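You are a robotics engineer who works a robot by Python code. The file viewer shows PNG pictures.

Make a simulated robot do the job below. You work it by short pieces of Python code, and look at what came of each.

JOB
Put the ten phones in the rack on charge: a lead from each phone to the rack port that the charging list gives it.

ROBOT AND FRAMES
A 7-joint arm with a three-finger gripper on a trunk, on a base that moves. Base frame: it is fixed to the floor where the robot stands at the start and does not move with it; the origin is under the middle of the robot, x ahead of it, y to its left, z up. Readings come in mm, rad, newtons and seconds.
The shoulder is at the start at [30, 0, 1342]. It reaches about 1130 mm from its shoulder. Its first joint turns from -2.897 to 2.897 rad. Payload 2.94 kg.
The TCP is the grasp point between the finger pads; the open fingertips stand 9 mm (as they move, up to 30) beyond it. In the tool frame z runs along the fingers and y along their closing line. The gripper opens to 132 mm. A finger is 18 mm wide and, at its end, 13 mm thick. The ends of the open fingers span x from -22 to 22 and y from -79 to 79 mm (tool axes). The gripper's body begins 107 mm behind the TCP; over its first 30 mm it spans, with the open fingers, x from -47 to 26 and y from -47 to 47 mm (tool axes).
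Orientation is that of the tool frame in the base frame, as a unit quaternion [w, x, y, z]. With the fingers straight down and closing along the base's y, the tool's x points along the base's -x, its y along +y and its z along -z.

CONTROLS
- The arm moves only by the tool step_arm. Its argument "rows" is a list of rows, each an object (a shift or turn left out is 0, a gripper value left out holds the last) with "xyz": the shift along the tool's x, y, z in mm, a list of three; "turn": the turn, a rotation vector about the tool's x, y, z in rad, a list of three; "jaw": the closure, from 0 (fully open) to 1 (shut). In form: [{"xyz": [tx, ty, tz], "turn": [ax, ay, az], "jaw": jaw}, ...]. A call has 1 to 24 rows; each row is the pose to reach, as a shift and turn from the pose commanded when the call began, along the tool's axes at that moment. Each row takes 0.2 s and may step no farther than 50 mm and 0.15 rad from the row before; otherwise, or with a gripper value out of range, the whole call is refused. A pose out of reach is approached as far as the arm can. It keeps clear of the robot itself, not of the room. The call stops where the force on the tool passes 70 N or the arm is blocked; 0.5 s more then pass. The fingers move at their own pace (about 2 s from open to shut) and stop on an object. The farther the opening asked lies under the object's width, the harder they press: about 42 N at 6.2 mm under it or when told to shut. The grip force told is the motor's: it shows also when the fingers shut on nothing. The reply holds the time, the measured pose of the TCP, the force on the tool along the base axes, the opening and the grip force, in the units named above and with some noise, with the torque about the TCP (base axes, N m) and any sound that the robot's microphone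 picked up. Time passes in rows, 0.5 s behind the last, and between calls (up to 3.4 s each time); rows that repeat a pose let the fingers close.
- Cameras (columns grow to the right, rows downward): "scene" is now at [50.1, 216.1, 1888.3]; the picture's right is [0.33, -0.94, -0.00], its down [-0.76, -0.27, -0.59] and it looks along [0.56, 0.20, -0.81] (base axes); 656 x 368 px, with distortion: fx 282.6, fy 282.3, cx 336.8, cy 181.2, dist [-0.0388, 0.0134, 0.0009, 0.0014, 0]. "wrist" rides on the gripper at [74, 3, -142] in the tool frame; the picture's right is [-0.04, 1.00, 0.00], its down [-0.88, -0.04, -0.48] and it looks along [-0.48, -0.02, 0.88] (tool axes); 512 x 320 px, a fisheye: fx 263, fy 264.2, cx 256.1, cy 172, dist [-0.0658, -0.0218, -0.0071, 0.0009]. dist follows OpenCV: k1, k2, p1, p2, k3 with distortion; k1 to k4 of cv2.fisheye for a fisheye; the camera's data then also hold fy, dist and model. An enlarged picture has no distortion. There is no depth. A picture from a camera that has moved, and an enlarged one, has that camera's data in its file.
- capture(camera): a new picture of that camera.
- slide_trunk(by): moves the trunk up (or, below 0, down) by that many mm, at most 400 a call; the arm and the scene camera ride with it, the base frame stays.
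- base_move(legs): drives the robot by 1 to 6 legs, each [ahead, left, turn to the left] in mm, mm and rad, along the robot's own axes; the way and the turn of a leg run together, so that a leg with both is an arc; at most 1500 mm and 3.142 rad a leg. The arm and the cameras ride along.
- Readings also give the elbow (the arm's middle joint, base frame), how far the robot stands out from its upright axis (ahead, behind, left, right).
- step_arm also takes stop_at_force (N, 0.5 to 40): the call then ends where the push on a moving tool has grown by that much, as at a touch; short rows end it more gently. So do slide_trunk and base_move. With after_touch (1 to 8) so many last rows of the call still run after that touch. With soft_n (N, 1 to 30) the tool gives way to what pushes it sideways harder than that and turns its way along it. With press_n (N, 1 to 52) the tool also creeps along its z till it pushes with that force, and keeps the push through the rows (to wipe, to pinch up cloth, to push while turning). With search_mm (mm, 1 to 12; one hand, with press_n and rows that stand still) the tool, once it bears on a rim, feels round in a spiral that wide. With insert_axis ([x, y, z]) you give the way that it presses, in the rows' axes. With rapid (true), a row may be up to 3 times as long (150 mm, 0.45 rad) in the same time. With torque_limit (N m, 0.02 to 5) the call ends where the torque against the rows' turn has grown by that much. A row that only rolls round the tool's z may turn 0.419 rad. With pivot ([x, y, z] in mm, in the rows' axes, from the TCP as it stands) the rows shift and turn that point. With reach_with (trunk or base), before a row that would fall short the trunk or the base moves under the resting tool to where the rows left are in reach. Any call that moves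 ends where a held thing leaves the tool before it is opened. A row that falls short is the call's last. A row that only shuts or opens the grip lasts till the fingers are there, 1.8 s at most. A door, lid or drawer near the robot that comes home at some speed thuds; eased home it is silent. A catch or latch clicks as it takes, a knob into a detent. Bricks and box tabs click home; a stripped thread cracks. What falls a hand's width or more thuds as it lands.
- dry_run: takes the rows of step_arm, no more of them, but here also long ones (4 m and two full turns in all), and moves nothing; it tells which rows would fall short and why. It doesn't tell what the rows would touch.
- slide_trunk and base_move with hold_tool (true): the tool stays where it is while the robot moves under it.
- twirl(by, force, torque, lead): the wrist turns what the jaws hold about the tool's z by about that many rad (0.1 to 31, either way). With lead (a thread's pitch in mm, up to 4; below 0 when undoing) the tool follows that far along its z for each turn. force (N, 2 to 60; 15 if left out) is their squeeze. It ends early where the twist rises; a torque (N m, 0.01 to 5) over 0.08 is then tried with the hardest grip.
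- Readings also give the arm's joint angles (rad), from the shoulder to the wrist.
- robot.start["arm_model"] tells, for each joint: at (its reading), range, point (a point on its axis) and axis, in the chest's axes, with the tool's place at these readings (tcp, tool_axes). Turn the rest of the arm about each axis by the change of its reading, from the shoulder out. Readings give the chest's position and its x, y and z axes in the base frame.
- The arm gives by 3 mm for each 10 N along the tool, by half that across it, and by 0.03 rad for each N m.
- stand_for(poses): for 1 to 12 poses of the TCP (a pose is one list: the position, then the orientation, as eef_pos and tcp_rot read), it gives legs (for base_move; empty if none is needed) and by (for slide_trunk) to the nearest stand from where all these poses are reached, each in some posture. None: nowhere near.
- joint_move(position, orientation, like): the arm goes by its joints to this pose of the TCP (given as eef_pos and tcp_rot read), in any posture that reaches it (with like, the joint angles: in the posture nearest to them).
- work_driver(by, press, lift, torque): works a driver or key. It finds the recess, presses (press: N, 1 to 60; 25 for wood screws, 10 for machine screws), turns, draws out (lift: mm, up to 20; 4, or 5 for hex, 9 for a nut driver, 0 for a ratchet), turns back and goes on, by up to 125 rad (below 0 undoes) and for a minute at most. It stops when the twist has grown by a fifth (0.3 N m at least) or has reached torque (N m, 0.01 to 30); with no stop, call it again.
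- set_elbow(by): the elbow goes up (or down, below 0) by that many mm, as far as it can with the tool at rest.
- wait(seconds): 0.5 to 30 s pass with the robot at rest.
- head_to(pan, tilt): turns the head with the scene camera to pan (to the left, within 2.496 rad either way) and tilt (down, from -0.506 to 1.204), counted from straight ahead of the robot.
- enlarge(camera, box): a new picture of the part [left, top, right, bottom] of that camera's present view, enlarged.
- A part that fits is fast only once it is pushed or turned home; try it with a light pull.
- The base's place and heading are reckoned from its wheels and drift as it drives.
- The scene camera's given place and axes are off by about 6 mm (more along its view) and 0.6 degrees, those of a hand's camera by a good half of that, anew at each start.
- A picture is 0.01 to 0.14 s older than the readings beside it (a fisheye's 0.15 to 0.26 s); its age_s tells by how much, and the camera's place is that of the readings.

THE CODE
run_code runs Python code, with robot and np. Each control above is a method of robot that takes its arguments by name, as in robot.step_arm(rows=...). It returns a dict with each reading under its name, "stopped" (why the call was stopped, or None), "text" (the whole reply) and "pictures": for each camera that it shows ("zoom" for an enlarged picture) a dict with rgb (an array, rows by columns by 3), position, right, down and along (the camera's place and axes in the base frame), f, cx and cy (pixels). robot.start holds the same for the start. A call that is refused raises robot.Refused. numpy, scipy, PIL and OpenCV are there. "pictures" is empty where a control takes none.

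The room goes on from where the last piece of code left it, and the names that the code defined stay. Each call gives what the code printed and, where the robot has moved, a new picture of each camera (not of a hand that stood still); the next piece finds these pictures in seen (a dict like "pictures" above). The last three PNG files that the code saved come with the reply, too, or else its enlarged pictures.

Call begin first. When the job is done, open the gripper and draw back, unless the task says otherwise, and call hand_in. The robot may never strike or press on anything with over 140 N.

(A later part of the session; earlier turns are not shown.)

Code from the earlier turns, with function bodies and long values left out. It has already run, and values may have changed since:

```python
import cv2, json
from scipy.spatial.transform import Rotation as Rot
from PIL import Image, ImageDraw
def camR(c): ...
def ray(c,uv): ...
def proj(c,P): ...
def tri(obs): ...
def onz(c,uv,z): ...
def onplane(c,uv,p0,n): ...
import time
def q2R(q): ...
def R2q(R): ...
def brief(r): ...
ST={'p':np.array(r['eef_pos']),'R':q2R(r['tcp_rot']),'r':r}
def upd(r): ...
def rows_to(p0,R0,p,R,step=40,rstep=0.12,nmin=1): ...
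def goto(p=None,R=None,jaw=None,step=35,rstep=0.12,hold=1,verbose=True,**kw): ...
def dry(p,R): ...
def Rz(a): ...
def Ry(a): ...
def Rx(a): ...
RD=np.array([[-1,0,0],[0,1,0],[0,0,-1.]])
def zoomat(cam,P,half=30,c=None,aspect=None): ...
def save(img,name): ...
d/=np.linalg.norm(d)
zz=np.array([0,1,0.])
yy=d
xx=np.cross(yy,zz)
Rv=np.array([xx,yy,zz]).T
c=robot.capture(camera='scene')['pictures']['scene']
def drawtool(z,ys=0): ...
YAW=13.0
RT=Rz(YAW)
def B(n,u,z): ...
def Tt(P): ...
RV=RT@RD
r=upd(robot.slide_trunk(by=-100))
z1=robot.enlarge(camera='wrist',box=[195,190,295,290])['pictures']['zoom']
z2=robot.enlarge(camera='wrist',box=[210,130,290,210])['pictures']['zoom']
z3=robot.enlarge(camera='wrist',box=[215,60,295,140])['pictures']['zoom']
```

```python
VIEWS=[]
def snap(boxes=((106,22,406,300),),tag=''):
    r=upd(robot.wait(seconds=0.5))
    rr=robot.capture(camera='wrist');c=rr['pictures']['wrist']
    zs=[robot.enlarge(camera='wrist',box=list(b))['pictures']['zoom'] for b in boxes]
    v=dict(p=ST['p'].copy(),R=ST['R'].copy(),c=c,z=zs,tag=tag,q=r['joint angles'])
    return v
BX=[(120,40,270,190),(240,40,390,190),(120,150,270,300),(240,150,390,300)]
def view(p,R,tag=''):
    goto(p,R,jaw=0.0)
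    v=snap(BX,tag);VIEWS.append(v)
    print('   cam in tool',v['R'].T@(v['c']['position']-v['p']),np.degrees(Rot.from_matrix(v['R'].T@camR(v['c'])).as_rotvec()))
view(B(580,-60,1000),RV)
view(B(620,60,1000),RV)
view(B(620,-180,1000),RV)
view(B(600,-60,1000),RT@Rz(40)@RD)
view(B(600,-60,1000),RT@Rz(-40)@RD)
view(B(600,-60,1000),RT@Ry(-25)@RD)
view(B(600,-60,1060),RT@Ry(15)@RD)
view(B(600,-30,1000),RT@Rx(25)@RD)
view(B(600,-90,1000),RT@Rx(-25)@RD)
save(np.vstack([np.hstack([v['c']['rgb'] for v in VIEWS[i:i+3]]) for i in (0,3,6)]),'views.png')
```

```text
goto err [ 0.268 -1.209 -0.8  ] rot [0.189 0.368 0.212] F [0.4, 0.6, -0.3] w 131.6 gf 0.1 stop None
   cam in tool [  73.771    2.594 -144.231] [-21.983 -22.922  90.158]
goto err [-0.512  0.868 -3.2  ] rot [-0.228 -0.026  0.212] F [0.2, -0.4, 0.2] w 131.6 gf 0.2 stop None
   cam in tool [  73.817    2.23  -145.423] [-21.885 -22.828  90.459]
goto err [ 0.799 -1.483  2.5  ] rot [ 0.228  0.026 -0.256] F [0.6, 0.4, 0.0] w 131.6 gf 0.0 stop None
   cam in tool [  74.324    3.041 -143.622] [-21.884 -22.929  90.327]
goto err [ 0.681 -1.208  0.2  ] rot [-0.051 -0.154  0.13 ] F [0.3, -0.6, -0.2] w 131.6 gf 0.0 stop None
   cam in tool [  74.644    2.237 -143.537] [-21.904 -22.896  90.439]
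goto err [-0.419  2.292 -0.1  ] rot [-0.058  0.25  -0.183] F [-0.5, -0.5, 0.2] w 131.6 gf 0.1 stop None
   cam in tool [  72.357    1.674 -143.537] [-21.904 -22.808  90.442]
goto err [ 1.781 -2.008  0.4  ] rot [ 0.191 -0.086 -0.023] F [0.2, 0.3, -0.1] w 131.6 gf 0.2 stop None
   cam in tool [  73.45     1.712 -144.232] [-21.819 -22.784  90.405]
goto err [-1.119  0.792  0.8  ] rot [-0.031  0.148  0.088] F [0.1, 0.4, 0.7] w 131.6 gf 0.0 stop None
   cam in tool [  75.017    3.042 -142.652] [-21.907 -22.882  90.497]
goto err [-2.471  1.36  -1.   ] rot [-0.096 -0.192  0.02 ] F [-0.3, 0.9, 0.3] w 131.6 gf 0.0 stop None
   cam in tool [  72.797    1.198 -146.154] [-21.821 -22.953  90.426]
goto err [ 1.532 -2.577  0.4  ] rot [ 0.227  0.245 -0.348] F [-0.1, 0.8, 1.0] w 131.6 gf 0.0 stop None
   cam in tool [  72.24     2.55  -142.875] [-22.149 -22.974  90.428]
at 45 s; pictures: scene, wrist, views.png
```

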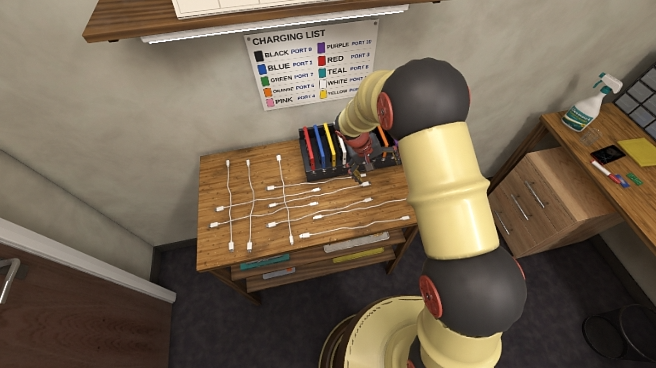

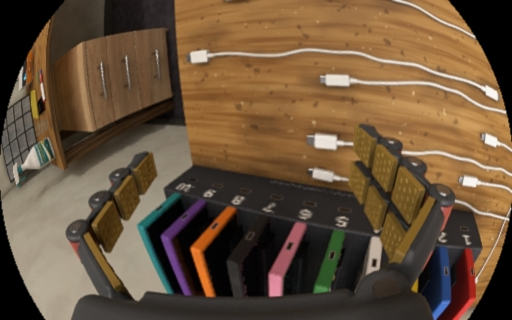

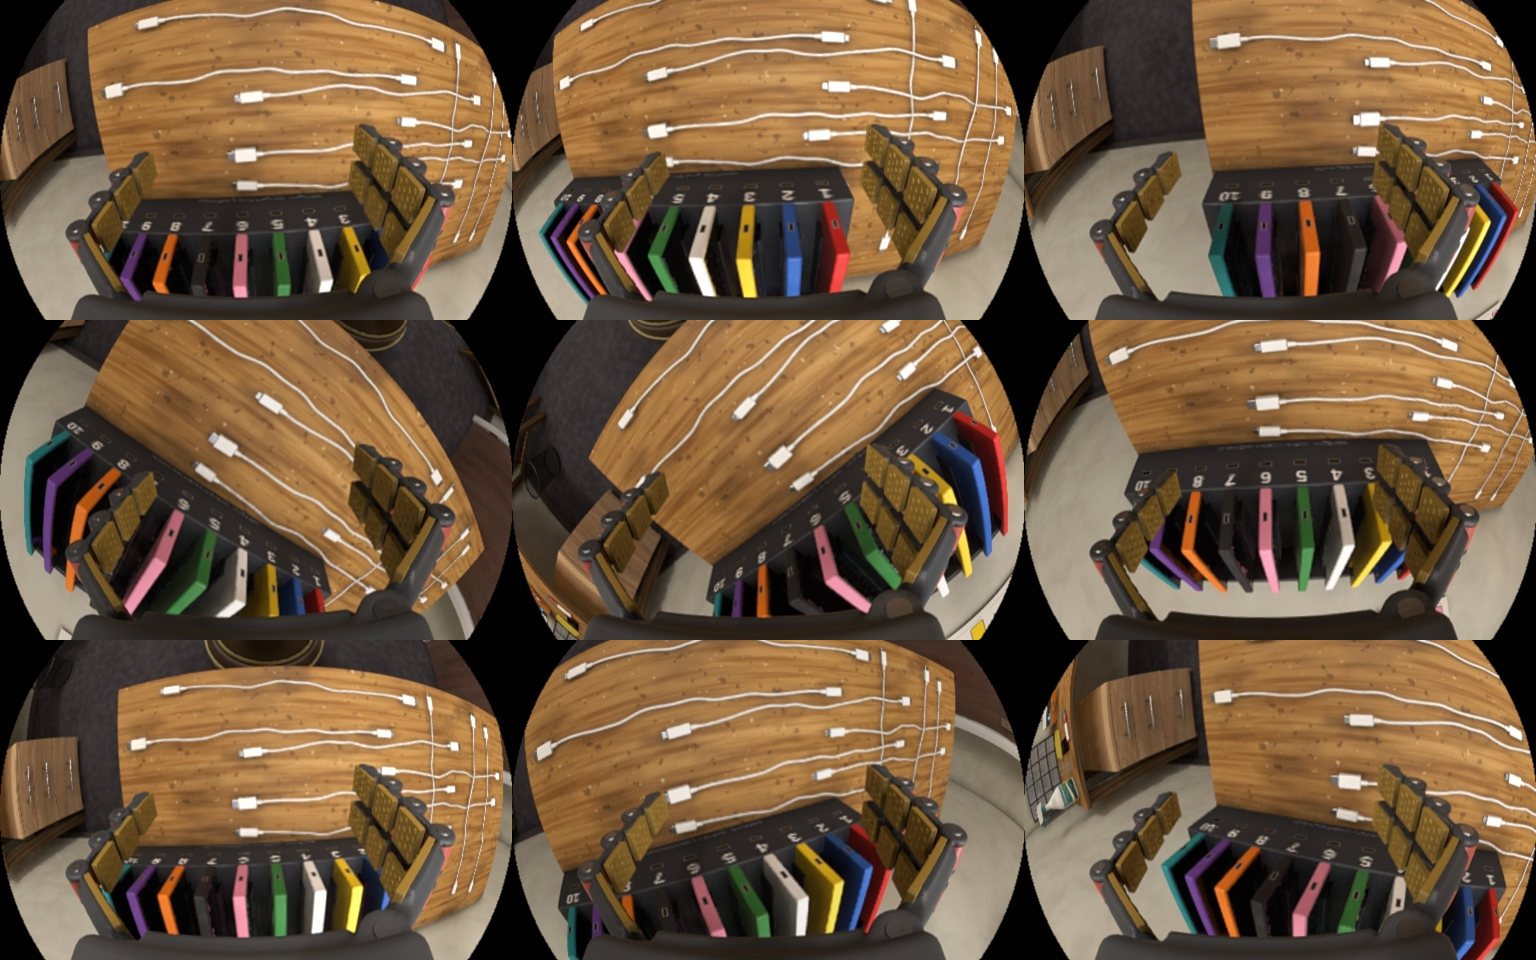

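```python
from scipy.optimize import least_squares
from scipy.spatial import cKDTree
def ortho(c,n0,n1,u0,u1,z,s=3.0,rgb=None):
    # picture: up = +n, right = -u
    H=int((n1-n0)*s);W=int((u1-u0)*s)
    nn=n1-(np.arange(H)+.5)/s;uu=u1-(np.arange(W)+.5)/s
    N,U=np.meshgrid(nn,uu,indexing='ij')
    P=np.stack([N,U,np.full_like(N,z)],-1).reshape(-1,3)@RT.T
    uv=proj(c,P).reshape(H,W,2).astype(np.float32)
    img=c['rgb'] if rgb is None else rgb
    out=cv2.remap(img,uv[...,0],uv[...,1],cv2.INTER_CUBIC)
    m=(uv[...,0]>2)&(uv[...,0]<img.shape[1]-3)&(uv[...,1]>2)&(uv[...,1]<img.shape[0]-3)
    return out,m
sift=cv2.SIFT_create(contrastThreshold=0.012)
def feats(v,z=815,reg=(440,720,-280,250),s=2.5):
    pts=[];des=[];rays=[]
    for zc in v['z']:
        o,m=ortho(zc,*reg,z,s)
        g=cv2.cvtColor(o,cv2.COLOR_RGB2GRAY)
        m2=cv2.erode(m.astype(np.uint8),np.ones((21,21),np.uint8))
        hsv=cv2.cvtColor(o,cv2.COLOR_RGB2HSV)
        wood=((hsv[...,0]>8)&(hsv[...,0]<20)&(hsv[...,1]>70)&(hsv[...,2]>50)).astype(np.uint8)
        wood=cv2.erode(cv2.morphologyEx(wood,cv2.MORPH_CLOSE,np.ones((5,5),np.uint8)),np.ones((15,15),np.uint8))
        kp=sift.detect(g,m2&wood)
        kp=[k for k in kp if 3<k.size<14]
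        for k in kp:k.angle=0
        if not kp: continue
        kp,d=sift.compute(g,kp)
        for k,dd in zip(kp,d):
            P=np.array([reg[1]-(k.pt[1]+.5)/s,reg[3]-(k.pt[0]+.5)/s,z])
            X=camR(zc).T@(RT@P-zc['position'])
            pts.append(P[:2]);des.append(dd);rays.append(X[:2]/X[2])
    pts=np.array(pts);keep=[];t=cKDTree(pts);used=np.zeros(len(pts),bool)
    for i in range(len(pts)):
        if not used[i]:
            keep.append(i);used[t.query_ball_point(pts[i],0.8)]=True
    return pts[keep],np.array(des)[keep],np.array(rays)[keep]
FE=[feats(v) for v in VIEWS];print([len(f[0]) for f in FE])
def match(a,b,gate=20):
    D=np.linalg.norm(a[1][:,None]-b[1][None],axis=2)
    G=np.linalg.norm(a[0][:,None]-b[0][None],axis=2)
    D[G>gate]=1e4
    j=D.argmin(1);s=np.sort(D,1);ok=(s[:,0]<0.7*s[:,1])&(s[:,0]<200)&(D.argmin(0)[j]==np.arange(len(j)))
    i=np.where(ok)[0];j=j[ok]
    if len(i)<10: return []
    H,inl=cv2.findHomography(a[0][i],b[0][j],cv2.RANSAC,0.5)
    return list(zip(i[inl.ravel()>0],j[inl.ravel()>0]))
MM={}
for a in range(len(FE)):
    for b in range(a+1,len(FE)):
        MM[a,b]=match(FE[a],FE[b])
print({k:len(v) for k,v in MM.items()})
def posefrom(v,mode):
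    if mode=='cam': return np.array(v['c']['position']),Rot.from_matrix(camR(v['c'])).as_matrix()
    return v['p']+v['R']@np.array([73.6,2.3,-144]),v['R']@Rot.from_rotvec(np.radians([-21.9,-22.88,90.4])).as_matrix()
def resid(x,mode,free=False):
    out=[];Ps=[]
    for k,v in enumerate(VIEWS[:len(FE)]):
        o,R=posefrom(v,mode)
        o=o+R@x[:3];R=R@Rot.from_rotvec(x[3:6]/1000).as_matrix()
        if free:
            e=x[9+6*k:15+6*k];o=o+e[:3];R=Rot.from_rotvec(e[3:]/1000).as_matrix()@R;out.append(e/np.array([1,1,1,2,2,2])*0.3)
        d=np.c_[FE[k][2],np.ones(len(FE[k][2]))]@R.T
        nrm=np.array([x[7]/1000,x[8]/1000,1]);t=(x[6]-(o-np.array([600,70,0]))@nrm)/(d@nrm)
        Ps.append((o+d*t[:,None])[:,:2])
    for (a,b),m in MM.items():
        if m:
            m=np.array(m);out.append((Ps[a][m[:,0]]-Ps[b][m[:,1]]).ravel())
    return np.concatenate(out)
for mode in ('cam','tcp'):
    x0=np.zeros(9);x0[6]=815
    s=least_squares(resid,x0,args=(mode,),loss='soft_l1');print(mode,s.x,np.std(resid(s.x,mode)))
    s2=least_squares(resid,np.r_[s.x,np.zeros(6*len(FE))],args=(mode,True),loss='soft_l1');print(s2.x[:9],np.std(s2.fun));print(s2.x[9:].reshape(-1,6))
```

```text
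[713, 467, 354, 716, 501, 269, 918, 571, 394]
{(0, 1): 147, (0, 2): 143, (0, 3): 224, (0, 4): 220, (0, 5): 154, (0, 6): 302, (0, 7): 198, (0, 8): 148, (1, 2): 0, (1, 3): 118, (1, 4): 122, (1, 5): 22, (1, 6): 162, (1, 7): 213, (1, 8): 52, (2, 3): 106, (2, 4): 152, (2, 5): 18, (2, 6): 155, (2, 7): 58, (2, 8): 64, (3, 4): 208, (3, 5): 163, (3, 6): 254, (3, 7): 231, (3, 8): 111, (4, 5): 161, (4, 6): 256, (4, 7): 142, (4, 8): 175, (5, 6): 156, (5, 7): 129, (5, 8): 93, (6, 7): 219, (6, 8): 164, (7, 8): 61}
cam [  3.007  -1.651   2.247 -10.861  -1.175  -3.277 851.017  -7.722   7.692] 0.7394433305100663
[  0.866   3.117  12.264  -3.283   4.453  -1.367 867.76    0.557   0.245] 0.10323702319382437
[[  1.375   0.266  -0.095   1.191   1.988  -1.202]
 [  1.705 -10.589   0.43   -0.723  -0.141  -0.512]
 [ -3.024   8.91    0.023   0.121   0.885   0.285]
 [  0.082  -0.265   0.643  -0.878  -0.432   0.41 ]
 [  0.151   0.45    0.86   -1.051  -0.356   1.013]
 [  0.843   0.58   -0.178   1.524  -1.224   0.119]
 [ -0.493  -0.817  -4.033  -0.283  -0.997  -0.122]
 [  0.109  -0.635   0.363   0.861   0.737   0.462]
 [ -1.312   0.462   0.575  -1.158  -0.396   0.549]]
tcp [  1.983   6.147   1.422  10.278   5.632  -2.543 852.363   9.466  -0.443] 0.9745135190170544
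[  2.85    3.512  10.396  -2.901   3.009   1.02  865.703   1.133   0.473] 0.10308441843933874
[[ 0.793  0.844  0.092  0.888  0.586  2.612]
 [ 1.559 -8.781  1.689 -0.382  0.841 -1.423]
 [-3.656  8.162 -0.382 -0.817  0.646  1.18 ]
 [ 0.587 -0.446  0.136 -0.662 -0.038 -0.423]
 [-0.286  0.145  0.313 -0.278  0.142  0.488]
 [ 0.855  0.42  -0.184 -0.104  0.577  0.05 ]
 [-2.337 -0.215 -4.145  0.252 -0.431 -2.048]
 [ 0.979 -1.492  0.957 -0.557  0.007 -0.803]
 [ 0.132  0.683  0.195  0.897 -2.076  1.367]]
at 45 s; pictures: none, as the robot has not moved
```

```python
def resid(x,mode,free=False,sig=(1.0,2.0)):
    out=[];Ps=[];cams=[]
    for k,v in enumerate(VIEWS[:len(FE)]):
        o,R=posefrom(v,mode)
        o=o+R@x[:3];R=R@Rot.from_rotvec(x[3:6]/1000).as_matrix()
        if free:
            e=x[9+6*k:15+6*k];o=o+e[:3];R=Rot.from_rotvec(e[3:]/1000).as_matrix()@R;out.append(e/np.array([sig[0]]*3+[sig[1]]*3))
        d=np.c_[FE[k][2],np.ones(len(FE[k][2]))]@R.T
        nrm=np.array([x[7]/1000,x[8]/1000,1]);t=(x[6]-(o-np.array([600,70,0]))@nrm)/(d@nrm)
        Ps.append(o+d*t[:,None]);cams.append((o,R))
    for (a,b),m in MM.items():
        if m:
            m=np.array(m)
            for (i,j,ci,cj) in ((a,b,0,1),(b,a,1,0)):
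                X=(Ps[i][m[:,ci]]-cams[j][0])@cams[j][1];X/=np.linalg.norm(X,axis=1)[:,None]
                Y=np.c_[FE[j][2][m[:,cj]],np.ones(len(m))];Y/=np.linalg.norm(Y,axis=1)[:,None]
                out.append((X-Y).ravel()*1000)
    return np.concatenate(out)
FE=[feats(v,z=845) for v in VIEWS]
MM={(a,b):match(FE[a],FE[b]) for a in range(len(FE)) for b in range(a+1,len(FE))}
for mode in ('cam','tcp'):
    x0=np.zeros(9);x0[6]=845
    s=least_squares(resid,x0,args=(mode,),loss='soft_l1');print(mode,s.x,np.std(resid(s.x,mode)))
    s2=least_squares(resid,np.r_[s.x,np.zeros(6*len(FE))],args=(mode,True),loss='soft_l1');print(s2.x[:9],np.std(s2.fun));print(s2.x[9:].reshape(-1,6))
```

```text
cam [  3.08   -1.586   2.131 -10.769  -1.47   -3.567 850.886  -6.485   8.701] 1.8640474756279641
[  0.86    0.948   1.963  -3.51    4.062  -0.185 852.043   0.423  -0.08 ] 0.266343360026513
[[-0.145  0.08  -0.385  1.188  2.115 -1.225]
 [ 1.084 -0.581 -0.04  -0.216 -0.197 -0.459]
 [ 0.68  -0.108 -0.091  0.011  0.773  0.231]
 [-0.267  0.396  0.477 -0.915 -0.359  0.36 ]
 [ 0.163  0.199  0.606 -1.213 -0.217  0.916]
 [-0.526  0.312 -0.354  1.047 -1.211 -0.148]
 [ 0.247 -0.424  0.198  0.059 -0.79  -0.155]
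 [-0.208  0.419 -0.255  1.161  0.289  0.433]
 [-0.804 -0.345 -0.073 -1.515  0.045  0.205]]
tcp [  1.879   6.631   1.441  11.843   5.847  -2.387 852.471   9.129  -1.024] 2.334868971565011
[  2.867   1.693   0.911  -3.201   2.983   1.573 851.678   0.85    0.141] 0.26665467889646516
[[-0.584  0.559 -0.143  0.898  0.57   2.653]
 [ 0.973  0.197  1.327  0.143  0.74  -1.305]
 [-0.224 -0.063 -0.435 -0.986  0.454  1.174]
 [ 0.346  0.047  0.03  -0.727 -0.112 -0.415]
 [-0.286 -0.116  0.132 -0.363  0.177  0.454]
 [-0.252  0.096 -0.298 -0.295  0.601 -0.099]
 [-1.715  0.056 -0.231  0.444 -0.409 -1.993]
 [ 0.703 -0.528  0.452 -0.319 -0.261 -0.676]
 [ 0.587 -0.242 -0.338  0.678 -2.061  1.129]]
at 45 s; pictures: none, as the robot has not moved
```

```python
s2=least_squares(resid,np.r_[0.86,0.95,1.96,-3.5,4.06,-0.2,852,0,0,np.zeros(6*len(FE))],args=('cam',True,(0.6,1.2)),loss='soft_l1');XC=s2.x;print(XC[:9])
ZT=XC[6]
def setpose(c,o,R):
    c=dict(c);c['position']=np.array(o);c['right'],c['down'],c['along']=R[:,0],R[:,1],R[:,2];return c
def fixcam(c):
    R=Rot.from_matrix(camR(c)).as_matrix()
    return setpose(c,np.array(c['position'])+R@XC[:3],R@Rot.from_rotvec(XC[3:6]/1000).as_matrix())
for k,v in enumerate(VIEWS):
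    c=fixcam(v['c']);e=XC[9+6*k:15+6*k]
    o=c['position']+e[:3];R=Rot.from_rotvec(e[3:]/1000).as_matrix()@camR(c)
    v['cf']=setpose(v['c'],o,R);v['zf']=[setpose(z,o,R) for z in v['z']]
def mosaic(cs,fn,*a):
    acc=None
    for c in cs:
        o,m=fn(c,*a)
        if acc is None: acc=np.zeros_like(o)
        acc[m]=o[m]
    return acc
def front(c,u0,u1,z0,z1,n,s=3.0):
    H=int((z1-z0)*s);W=int((u1-u0)*s)
    zz=z1-(np.arange(H)+.5)/s;uu=u1-(np.arange(W)+.5)/s
    Z,U=np.meshgrid(zz,uu,indexing='ij')
    P=np.stack([np.full_like(Z,n),U,Z],-1).reshape(-1,3)@RT.T
    uv=proj(c,P).reshape(H,W,2).astype(np.float32);img=c['rgb']
    out=cv2.remap(img,uv[...,0],uv[...,1],cv2.INTER_CUBIC)
    m=(uv[...,0]>2)&(uv[...,0]<img.shape[1]-3)&(uv[...,1]>2)&(uv[...,1]<img.shape[0]-3)
    return out,m
def grid(img,top,left,s,step=50,col=(0,255,0)):
    im=Image.fromarray(img).convert('RGB');dr=ImageDraw.Draw(im);H,W=img.shape[:2]
    for a in np.arange(np.floor(top/step)*step,top-H/s,-step):
        y=(top-a)*s-.5;dr.line([(0,y),(8,y)],fill=col);dr.text((10,y-5),'%g'%a,fill=col)
        for b in np.arange(np.floor(left/step)*step,left-W/s,-step):
            x=(left-b)*s-.5;dr.line([(x-2,y),(x+2,y)],fill=col);dr.line([(x,y-2),(x,y+2)],fill=col)
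    for b in np.arange(np.floor(left/step)*step,left-W/s,-step):
        x=(left-b)*s-.5;dr.line([(x,0),(x,8)],fill=col);dr.text((x-8,9),'%g'%b,fill=col)
    return np.array(im)
v=VIEWS[6]
save(grid(mosaic([v['cf']]+v['zf'],ortho,400,760,-300,300,ZT,2.0),760,300,2.0),'o.png')
```

```text
[  0.88    0.91    2.05   -3.492   4.027  -0.142 852.049   0.484  -0.026]
at 45 s; pictures: o.png
```

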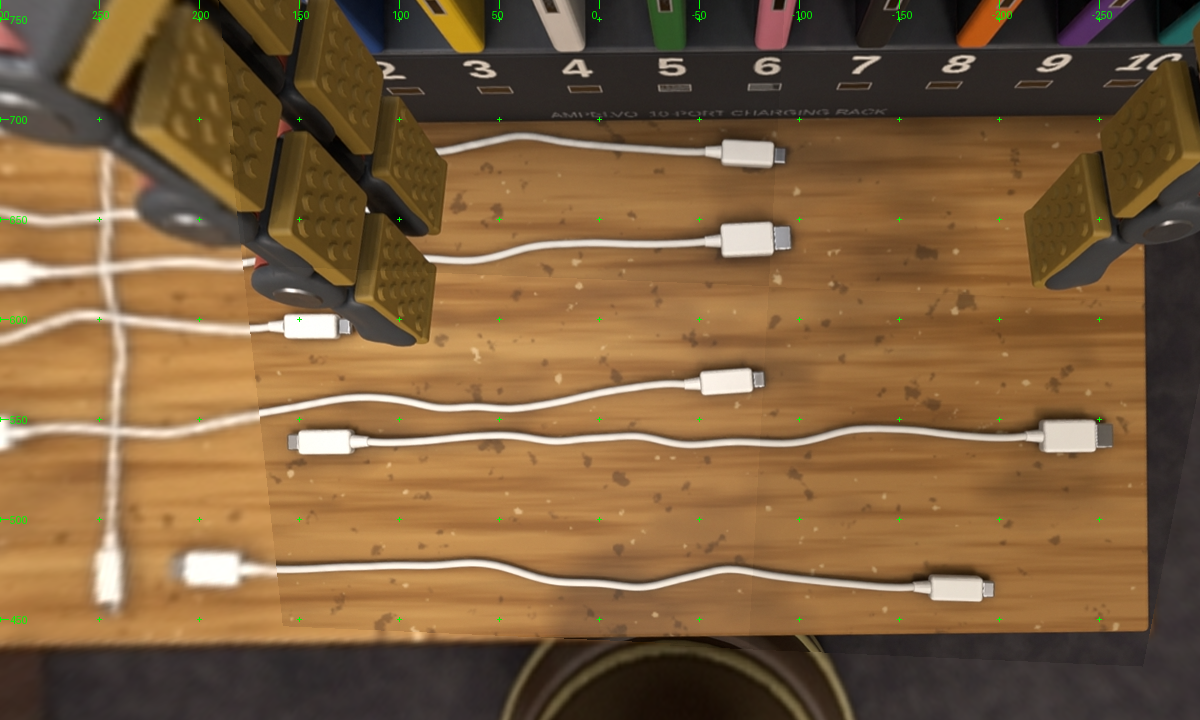

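```python
view(B(640,-170,960),RT@Ry(-35)@RD)
view(B(640,-50,960),RT@Ry(-35)@RD)
view(B(640,70,960),RT@Ry(-35)@RD)
view(B(630,200,1040),RT@Ry(10)@RD)
view(B(630,340,1040),RT@Ry(10)@RD)
view(B(700,450,1040),RT@Ry(10)@RD)
view(B(560,420,1040),RT@Ry(10)@RD)
view(B(560,200,1020),RT@Ry(10)@RD)
save(np.vstack([np.hstack([v['c']['rgb'] for v in VIEWS[i:i+3]]) for i in (8,11,14)]),'views.png')
```

```text
goto err [4.761 1.274 1.1  ] rot [-0.361 -0.086  0.015] F [-0.6, -0.6, -0.3] w 131.6 gf 0.0 stop None
   cam in tool [  73.281    1.297 -143.509] [-21.748 -22.86   90.516]
goto err [-2.544  2.65  -0.9  ] rot [ 0.182 -0.025  0.186] F [-0.3, -0.9, 0.7] w 131.6 gf 0.1 stop None
   cam in tool [  73.991    1.552 -144.574] [-21.975 -22.803  90.26 ]
goto err [ 0.05  -1.375 -0.5  ] rot [-0.131 -0.17   0.079] F [-0.3, -0.3, -1.0] w 131.6 gf 0.1 stop None
   cam in tool [  73.033    1.024 -144.469] [-21.927 -22.877  90.402]
goto err [ 22.837 -75.593 -48.3  ] rot [  5.854 -26.233  -0.098] F [0.4, 0.4, 1.5] w 131.6 gf 0.0 stop None
   cam in tool [  73.925    0.311 -143.755] [-21.987 -22.808  90.471]
goto err [  53.63  -206.805  -46.7  ] rot [  5.341 -25.819  -0.075] F [0.5, 0.5, -0.7] w 131.6 gf 0.0 stop None
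   cam in tool [  74.617    2.127 -144.595] [-21.993 -22.925  90.329]
goto err [   7.669 -320.632  -46.8  ] rot [  5.402 -25.238   0.023] F [0.8, 0.3, 0.0] w 131.6 gf 0.0 stop None
   cam in tool [  73.128    1.45  -143.772] [-21.976 -22.77   90.387]
goto err [ 133.332 -252.708  -45.5  ] rot [  4.988 -24.581   0.148] F [0.0, -0.3, -0.7] w 131.6 gf 0.1 stop None
   cam in tool [  72.427    2.838 -144.034] [-21.778 -22.91   90.346]
goto err [ 82.143 -36.947 -23.9  ] rot [  4.988 -24.581   0.148] F [0.3, 0.4, -0.1] w 131.6 gf 0.0 stop None
   cam in tool [  74.4      2.315 -143.108] [-21.876 -23.028  90.499]
at 59 s; pictures: scene, wrist, views.png
```

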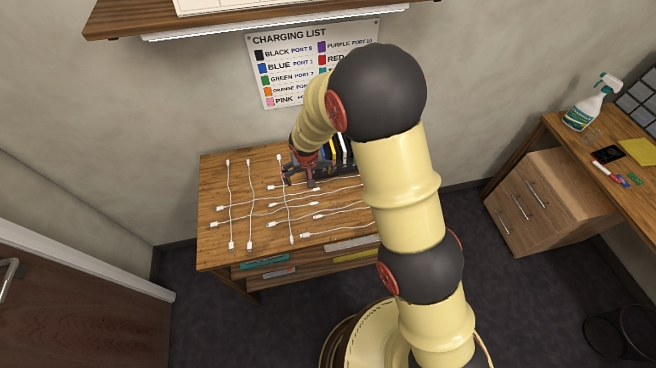

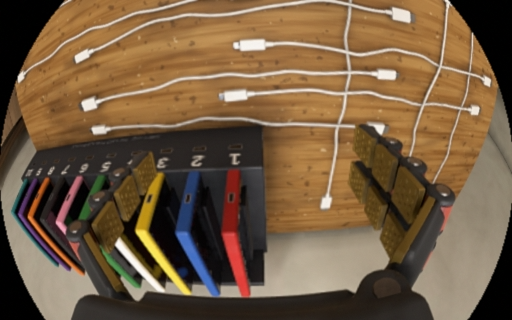

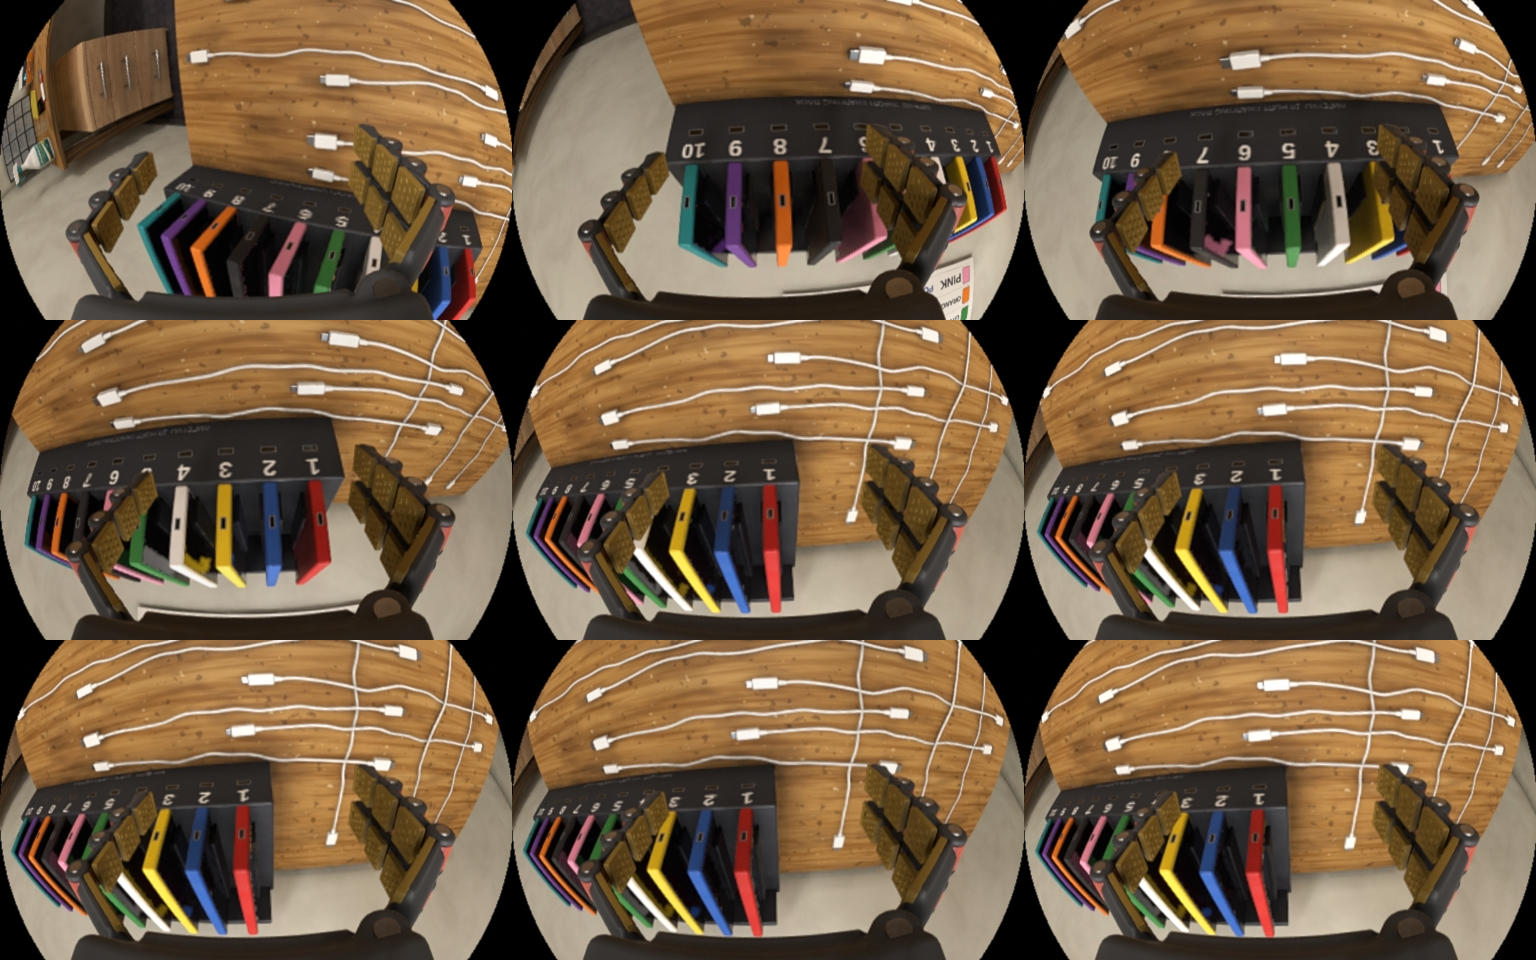

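```python
print(ST['r']['text'])
print(dry(B(560,200,1020),RT@Ry(10)@RD))
print(dry(B(630,340,1040),RV))
print(Tt(ST['p']))
```

```text
time: 59.5
eef_pos: [583.1, 283.8, 995.8]
tcp_rot: [0.131, -0.113, 0.985, 0.009]
contact_force: [0.4, -0.2, 0.1]
mean force: [-0.02, -0.03, 0.1]
wrist_torque: [-0.01, 0.02, 0.0]
gripper_width: 131.6
gripper_force: 0.0
joint angles: [-0.51, 0.714, -0.19, 2.061, 2.861, -0.311, -2.602]
elbow: [287.6, 144.6, 1586.3]
trunk travel left (down, up): [-309.0, 231.0]
robot x, y, heading: [-1.2, -0.1, 0.003]
stands out: [611.0, 270.0, 370.0, 270.0]
chest position: [5.8, 4.4, 1244.4]
chest axes: [[1.0, 0.0, -0.0048], [0.0, 1.0, -0.0033], [0.0048, 0.0033, 1.0]]
head pan, tilt: [-0.002, 0.998]
would fall short: row 1, 2, 3, 4, 5, 6, 7, 8 (row 1: joint 5 at its end (1 is at the shoulder); short by 11.0 mm and 0.052 rad; another posture of the arm reaches the last pose; with reach_with the robot looks for a place from which the rows are in reach)
would fall short: row 1, 2, 3, 4, 5, 6, 7, 8 (row 1: joint 5 at its end (1 is at the shoulder); short by 18.0 mm and 0.035 rad; another posture of the arm reaches the last pose; with reach_with the robot looks for a place from which the rows are in reach)
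[631.996 145.357 995.8  ]
at 59 s; pictures: scene, wrist
```

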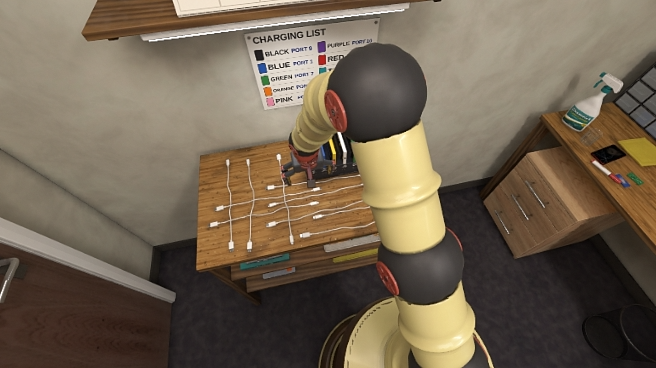

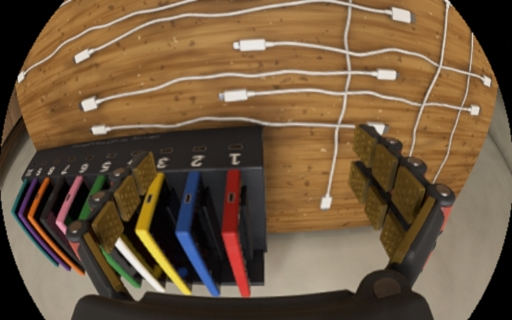

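```python
class Short(Exception): pass
def goto(p=None,R=None,jaw=None,step=35,rstep=0.12,hold=1,verbose=True,check=True,**kw):
    p=ST['p'].copy() if p is None else np.array(p,float); R=ST['R'].copy() if R is None else R
    for it in range(8):
        rows=rows_to(ST['p'],ST['R'],p,R,step,rstep)
        more=len(rows)>24-hold
        rows=rows[:24] if more else rows+[dict(rows[-1]) for _ in range(hold)]
        if jaw is not None: rows[0]['jaw']=jaw
        r=upd(robot.step_arm(rows=rows,**kw))
        if r['stopped'] or not more: break
    e=Tt(ST['p']-p);w=np.degrees(Rot.from_matrix(ST['R']@R.T).as_rotvec())
    if verbose or r['stopped']:
        print('goto err',e.round(1),'rot',Tt(w).round(1),'F',Tt(r['contact_force']).round(1),'w',r['gripper_width'],'gf',r['gripper_force'],'stop',r['stopped'])
    if check and (r['stopped'] or np.linalg.norm(e)>9 or np.linalg.norm(w)>3):
        print(r['text']);raise Short()
    return r
r=upd(robot.slide_trunk(by=160))
r=upd(robot.joint_move(position=B(560,150,1150).tolist(),orientation=R2q(RV),like=[-0.5,0.3,0.5,1.7,0,0.7,-0.1]));print(r['text'])
```

```text
time: 67.0
eef_pos: [512.2, 272.1, 1149.5]
tcp_rot: [-0.001, -0.114, 0.993, 0.002]
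contact_force: [0.1, 0.0, 1.1]
wrist_torque: [0.01, 0.03, 0.02]
gripper_width: 131.6
gripper_force: 0.1
joint angles: [-0.51, 0.648, -0.154, 2.042, 0.009, 0.602, 0.276]
elbow: [271.5, 134.5, 1739.1]
trunk travel left (down, up): [-469.0, 71.0]
robot x, y, heading: [-1.2, -0.1, 0.003]
stands out: [579.0, 270.0, 362.0, 270.0]
chest position: [5.8, 4.4, 1382.1]
chest axes: [[1.0, 0.0, -0.0044], [0.0, 1.0, -0.0031], [0.0044, 0.0031, 1.0]]
head pan, tilt: [-0.002, 0.998]
at 67 s; pictures: scene, wrist
```

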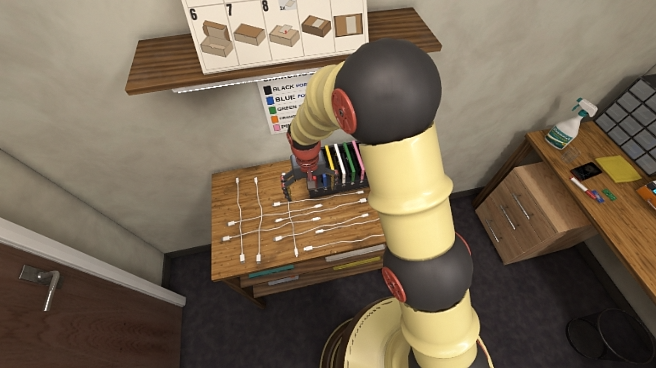

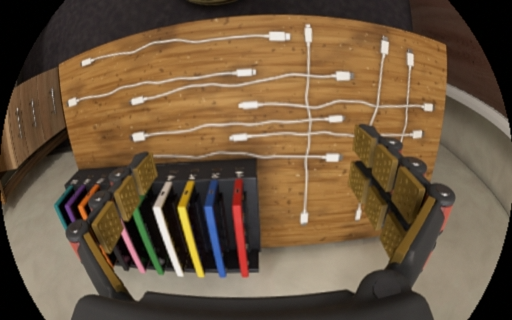

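```python
r=upd(robot.slide_trunk(by=-110))
r=upd(robot.slide_trunk(by=-150,hold_tool=True));print(r['text'])
del VIEWS[13:]
view(B(630,200,1040),RT@Ry(10)@RD)
view(B(630,340,1040),RT@Ry(10)@RD)
view(B(700,430,1040),RT@Ry(10)@RD)
view(B(560,420,1040),RT@Ry(10)@RD)
view(B(560,220,1020),RT@Ry(10)@RD)
print(ST['r']['text'])
save(np.vstack([np.hstack([v['c']['rgb'] for v in VIEWS[i:i+3]]) for i in (12,15)]),'views.png')
```

```text
time: 71.7
eef_pos: [511.5, 272.3, 1040.9]
tcp_rot: [-0.001, -0.114, 0.993, 0.002]
contact_force: [0.6, 0.6, -0.3]
wrist_torque: [0.02, 0.0, -0.02]
gripper_width: 131.6
gripper_force: 0.0
joint angles: [-0.511, 0.483, -0.26, 1.998, 0.005, 0.916, 0.281]
elbow: [197.5, 94.6, 1529.8]
trunk travel left (down, up): [-187.0, 353.0]
robot x, y, heading: [-1.2, -0.1, 0.003]
stands out: [577.0, 270.0, 362.0, 270.0]
chest position: [4.8, 2.8, 1121.6]
chest axes: [[1.0, 0.0, -0.0041], [0.0, 1.0, -0.003], [0.0041, 0.003, 1.0]]
head pan, tilt: [-0.002, 0.998]
goto err [-3.7  0.7 -1.4] rot [-0.2 -0.3  0. ] F [-0.1  1.   0.6] w 131.6 gf 0.0 stop None
   cam in tool [  75.609    1.192 -144.297] [-21.861 -22.737  90.502]
goto err [ 2.3 -1.3  3. ] rot [-0.1 -0.1 -0.1] F [1.1 0.  0.6] w 131.6 gf 0.1 stop None
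   cam in tool [  74.012    1.345 -143.275] [-21.839 -22.861  90.358]
goto err [ 1.2 -0.4  0.7] rot [0.  0.2 0. ] F [-0.3 -0.2 -0.8] w 131.6 gf 0.0 stop None
   cam in tool [  74.526    1.371 -143.607] [-22.148 -22.776  90.47 ]
goto err [0.8 2.3 0.3] rot [0.1 0.  0. ] F [-0.5  0.1  0.4] w 131.6 gf 0.1 stop None
   cam in tool [  74.421    2.233 -142.815] [-21.994 -22.85   90.385]
goto err [-3.8 -2.5 -1.5] rot [0.1 0.  0.1] F [-0.4 -0.6  0.7] w 131.6 gf 0.1 stop None
   cam in tool [  73.821    1.642 -143.938] [-21.917 -22.799  90.411]
time: 83.5
eef_pos: [493.3, 336.8, 1018.7]
tcp_rot: [-0.087, -0.113, 0.99, -0.009]
contact_force: [-0.2, -0.3, -0.3]
mean force: [-0.13, 0.23, -0.08]
wrist_torque: [-0.01, -0.05, 0.0]
gripper_width: 131.6
gripper_force: 0.1
joint angles: [-0.597, 0.562, -0.126, 1.765, 0.073, 1.1, 0.33]
elbow: [237.8, 138.9, 1497.1]
trunk travel left (down, up): [-187.0, 353.0]
robot x, y, heading: [-1.2, -0.1, 0.003]
stands out: [605.0, 270.0, 430.0, 270.0]
chest position: [4.7, 4.7, 1121.9]
chest axes: [[1.0, 0.0, -0.0044], [0.0, 1.0, -0.0036], [0.0044, 0.0036, 1.0]]
head pan, tilt: [-0.002, 0.998]
at 84 s; pictures: scene, wrist, views.png
```

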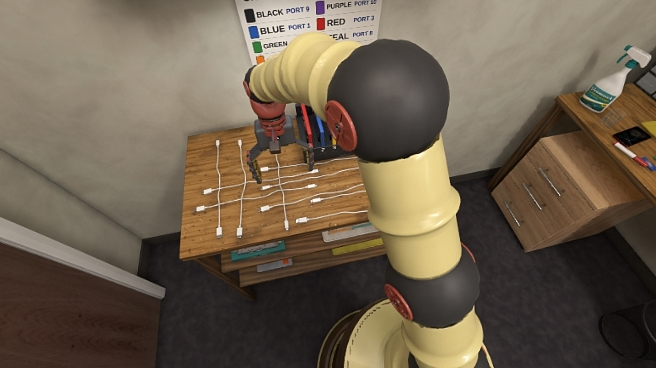

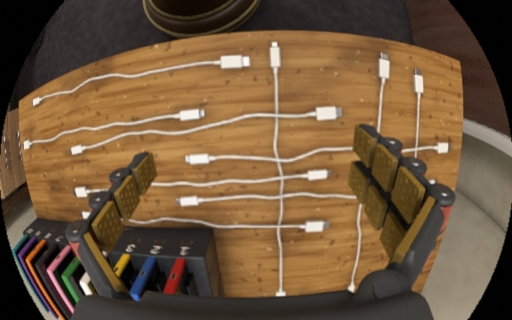

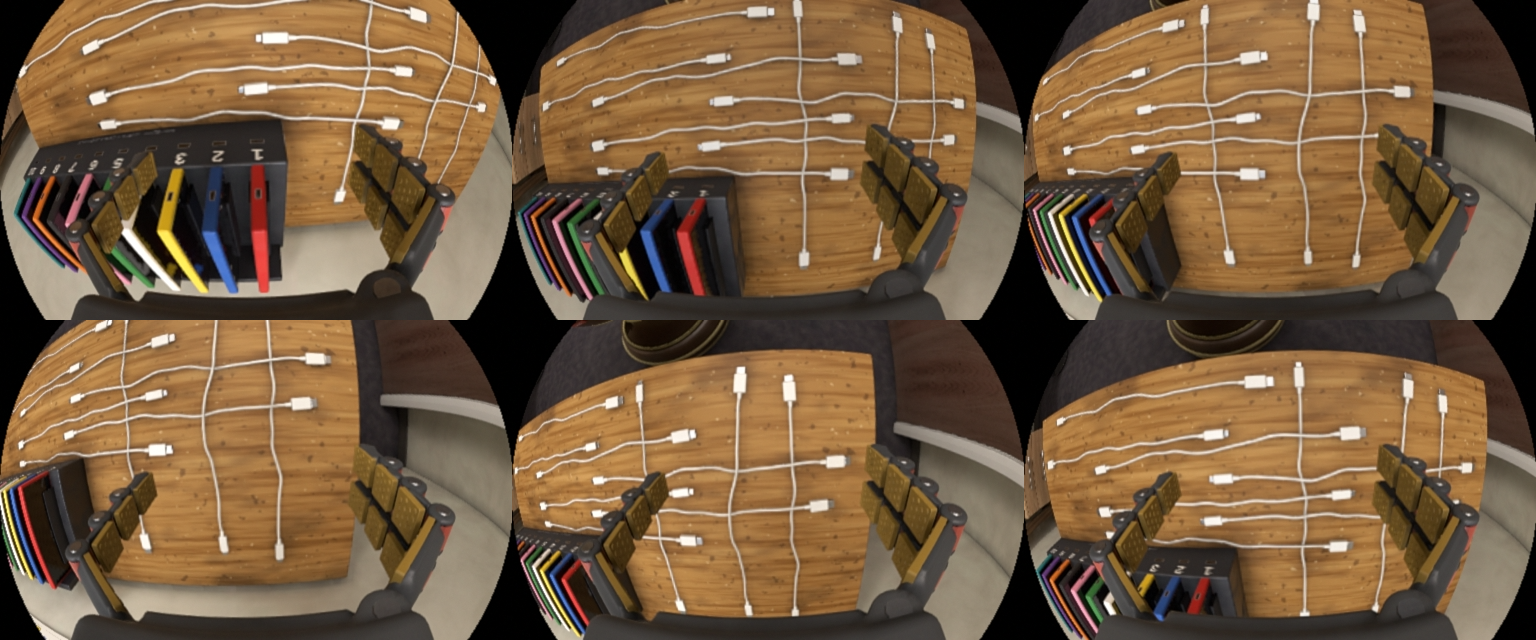

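```python
t0=time.time()
def vreg(v):
    c=v['c'];P=Tt(onz(c,(256,150),852))
    return (max(436,P[0]-230),min(900,P[0]+230),max(-275,P[1]-260),min(560,P[1]+260))
def feats(v,z=852,reg=None,s=2.5):
    reg=reg or vreg(v)
    pts=[];des=[];rays=[]
    for zc in v['z']:
        o,m=ortho(zc,*reg,z,s)
        g=cv2.cvtColor(o,cv2.COLOR_RGB2GRAY)
        m2=cv2.erode(m.astype(np.uint8),np.ones((21,21),np.uint8))
        hsv=cv2.cvtColor(o,cv2.COLOR_RGB2HSV)
        wood=((hsv[...,0]>8)&(hsv[...,0]<20)&(hsv[...,1]>70)&(hsv[...,2]>50)).astype(np.uint8)
        wood=cv2.erode(cv2.morphologyEx(wood,cv2.MORPH_CLOSE,np.ones((5,5),np.uint8)),np.ones((15,15),np.uint8))
        kp=sift.detect(g,m2&wood)
        kp=[k for k in kp if 3<k.size<14]
        for k in kp:k.angle=0
        if not kp: continue
        kp,d=sift.compute(g,kp)
        for k,dd in zip(kp,d):
            P=np.array([reg[1]-(k.pt[1]+.5)/s,reg[3]-(k.pt[0]+.5)/s,z])
            if P[0]>696 and P[1]<155: continue
            X=camR(zc).T@(RT@P-zc['position'])
            pts.append(P[:2]);des.append(dd);rays.append(X[:2]/X[2])
    if not pts: return np.zeros((0,2)),np.zeros((0,128)),np.zeros((0,2))
    pts=np.array(pts);keep=[];t=cKDTree(pts);used=np.zeros(len(pts),bool)
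    for i in range(len(pts)):
        if not used[i]:
            keep.append(i);used[t.query_ball_point(pts[i],0.8)]=True
    return pts[keep],np.array(des)[keep],np.array(rays)[keep]
from scipy.spatial.distance import cdist
def match(a,b,gate=8,thr=0.5):
    if len(a[0])<10 or len(b[0])<10: return []
    D=cdist(a[1],b[1]);G=cdist(a[0],b[0])
    D[G>gate]=1e4
    j=D.argmin(1);s=np.sort(D,1);ok=(s[:,0]<0.7*s[:,1])&(s[:,0]<200)&(D.argmin(0)[j]==np.arange(len(j)))
    i=np.where(ok)[0];j=j[ok]
    if len(i)<15: return []
    H,inl=cv2.findHomography(a[0][i],b[0][j],cv2.RANSAC,thr)
    if inl is None or inl.sum()<12: return []
    return list(zip(i[inl.ravel()>0],j[inl.ravel()>0]))
FE=[feats(v) for v in VIEWS];print([len(f[0]) for f in FE])
MM={(a,b):match(FE[a],FE[b])[::2] for a in range(len(FE)) for b in range(a+1,len(FE))}
print(time.time()-t0)
s2=least_squares(resid,np.r_[XC[:9],np.zeros(6*len(FE))],args=('cam',True,(0.6,1.2)),loss='soft_l1',max_nfev=12);XC=s2.x;print(XC[:9],np.std(s2.fun));print(XC[9:].reshape(-1,6))
print(time.time()-t0)
```

```text
[652, 668, 330, 613, 449, 285, 914, 714, 382, 79, 150, 317, 640, 1093, 1231, 816, 1054, 1136]
71.59316277503967
[  0.935   1.107   1.029  -3.591   3.641   0.312 851.084   0.572   0.059] 0.2836170585328895
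[[-0.595 -0.015 -0.69   0.785  0.836 -1.476]
 [ 1.104 -0.135 -0.302 -0.107 -0.418 -0.526]
 [ 0.635 -0.936 -0.306 -0.249 -0.162  0.008]
 [-0.071  0.09   0.292 -0.946 -0.002  0.358]
 [ 0.222 -0.137  0.494 -0.582 -0.205  1.005]
 [-0.159  0.234 -0.343  0.327 -0.049 -0.264]
 [ 0.445 -0.544  0.405 -0.105 -0.256 -0.302]
 [-0.246  0.562 -0.346  0.62   0.031  0.278]
 [-0.727 -1.046 -0.048 -0.532  0.236  0.088]
 [ 0.479  1.361  0.571  0.06  -0.291  0.506]
 [-0.332  0.428 -0.35   0.67   0.174 -0.9  ]
 [-1.236  0.485 -0.432 -0.128  0.226  1.021]
 [-0.176  0.121  0.375 -0.275 -0.24   0.493]
 [ 1.001  1.017 -1.098 -0.302  0.29   0.673]
 [-0.304  0.131  1.002  0.47  -0.323 -1.753]
 [-0.249 -0.357 -0.162 -0.544  0.019  0.966]
 [ 0.103 -1.259  1.118 -0.341  0.013 -0.232]
 [ 0.124 -0.043  0.752  0.183 -0.404 -0.052]]
112.13984298706055
at 84 s; pictures: none, as the robot has not moved
```

```python
ZT=XC[6]
MP=[];MD=[]
for k,v in enumerate(VIEWS):
    c=fixcam(v['c']);e=XC[9+6*k:15+6*k]
    o=c['position']+e[:3];R=Rot.from_rotvec(e[3:]/1000).as_matrix()@camR(c)
    v['cf']=setpose(v['c'],o,R);v['zf']=[setpose(z,o,R) for z in v['z']]
    d=np.c_[FE[k][2],np.ones(len(FE[k][2]))]@R.T
    nrm=np.array([XC[7]/1000,XC[8]/1000,1]);t=(XC[6]-(o-np.array([600,70,0]))@nrm)/(d@nrm)
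    used=set()
    for (a,b),m in MM.items():
        if a==k: used|={i for i,j in m}
        if b==k: used|={j for i,j in m}
    used=sorted(used)
    MP.append((o+d*t[:,None])[used]);MD.append(FE[k][1][used])
MP=np.vstack(MP);MD=np.vstack(MD);print(len(MP))
def fingermask(v):
    m=np.ones((320,512),np.uint8)*255
    cv2.fillPoly(m,[np.array([(160,145),(125,150),(60,225),(60,320),(450,320),(460,190),(365,118),(345,125),(345,200),(380,265),(340,288),(140,288),(110,255),(160,180)])],0)
    return np.dstack([m]*3)
def best_mosaic(vs,reg,z,s):
    H=int((reg[1]-reg[0])*s);W=int((reg[3]-reg[2])*s);acc=np.zeros((H,W,3),np.uint8);best=np.full((H,W),1e9)
    nn=reg[1]-(np.arange(H)+.5)/s;uu=reg[3]-(np.arange(W)+.5)/s;N,U=np.meshgrid(nn,uu,indexing='ij')
    for v in vs:
        fm,_=ortho(v['cf'],*reg,z,s,rgb=fingermask(v));o=Tt(v['cf']['position']);d=np.hypot(N-o[0],U-o[1])
        for c,pen in [(v['cf'],300)]+[(zz,0) for zz in v['zf']]:
            im,m=ortho(c,*reg,z,s);m=m&(fm[...,0]>200)&(d+pen<best);acc[m]=im[m];best[m]=(d+pen)[m]
    return acc
reg=(410,900,-300,580)
im=best_mosaic([VIEWS[i] for i in (0,1,2,6,13,14,15,16,17)],reg,ZT+3,1.6)
save(grid(im,reg[1],reg[3],1.6),'plan.png')
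ims=[]
for k in (9,10,11,5):
    v=VIEWS[k];ims.append(grid(mosaic([v['cf']]+v['zf'],front,-290,170,845,1010,700.5,2.6),1010,170,2.6))
save(np.vstack(ims[:3]),'front.png')
```

```text
5161
at 84 s; pictures: plan.png, front.png
```

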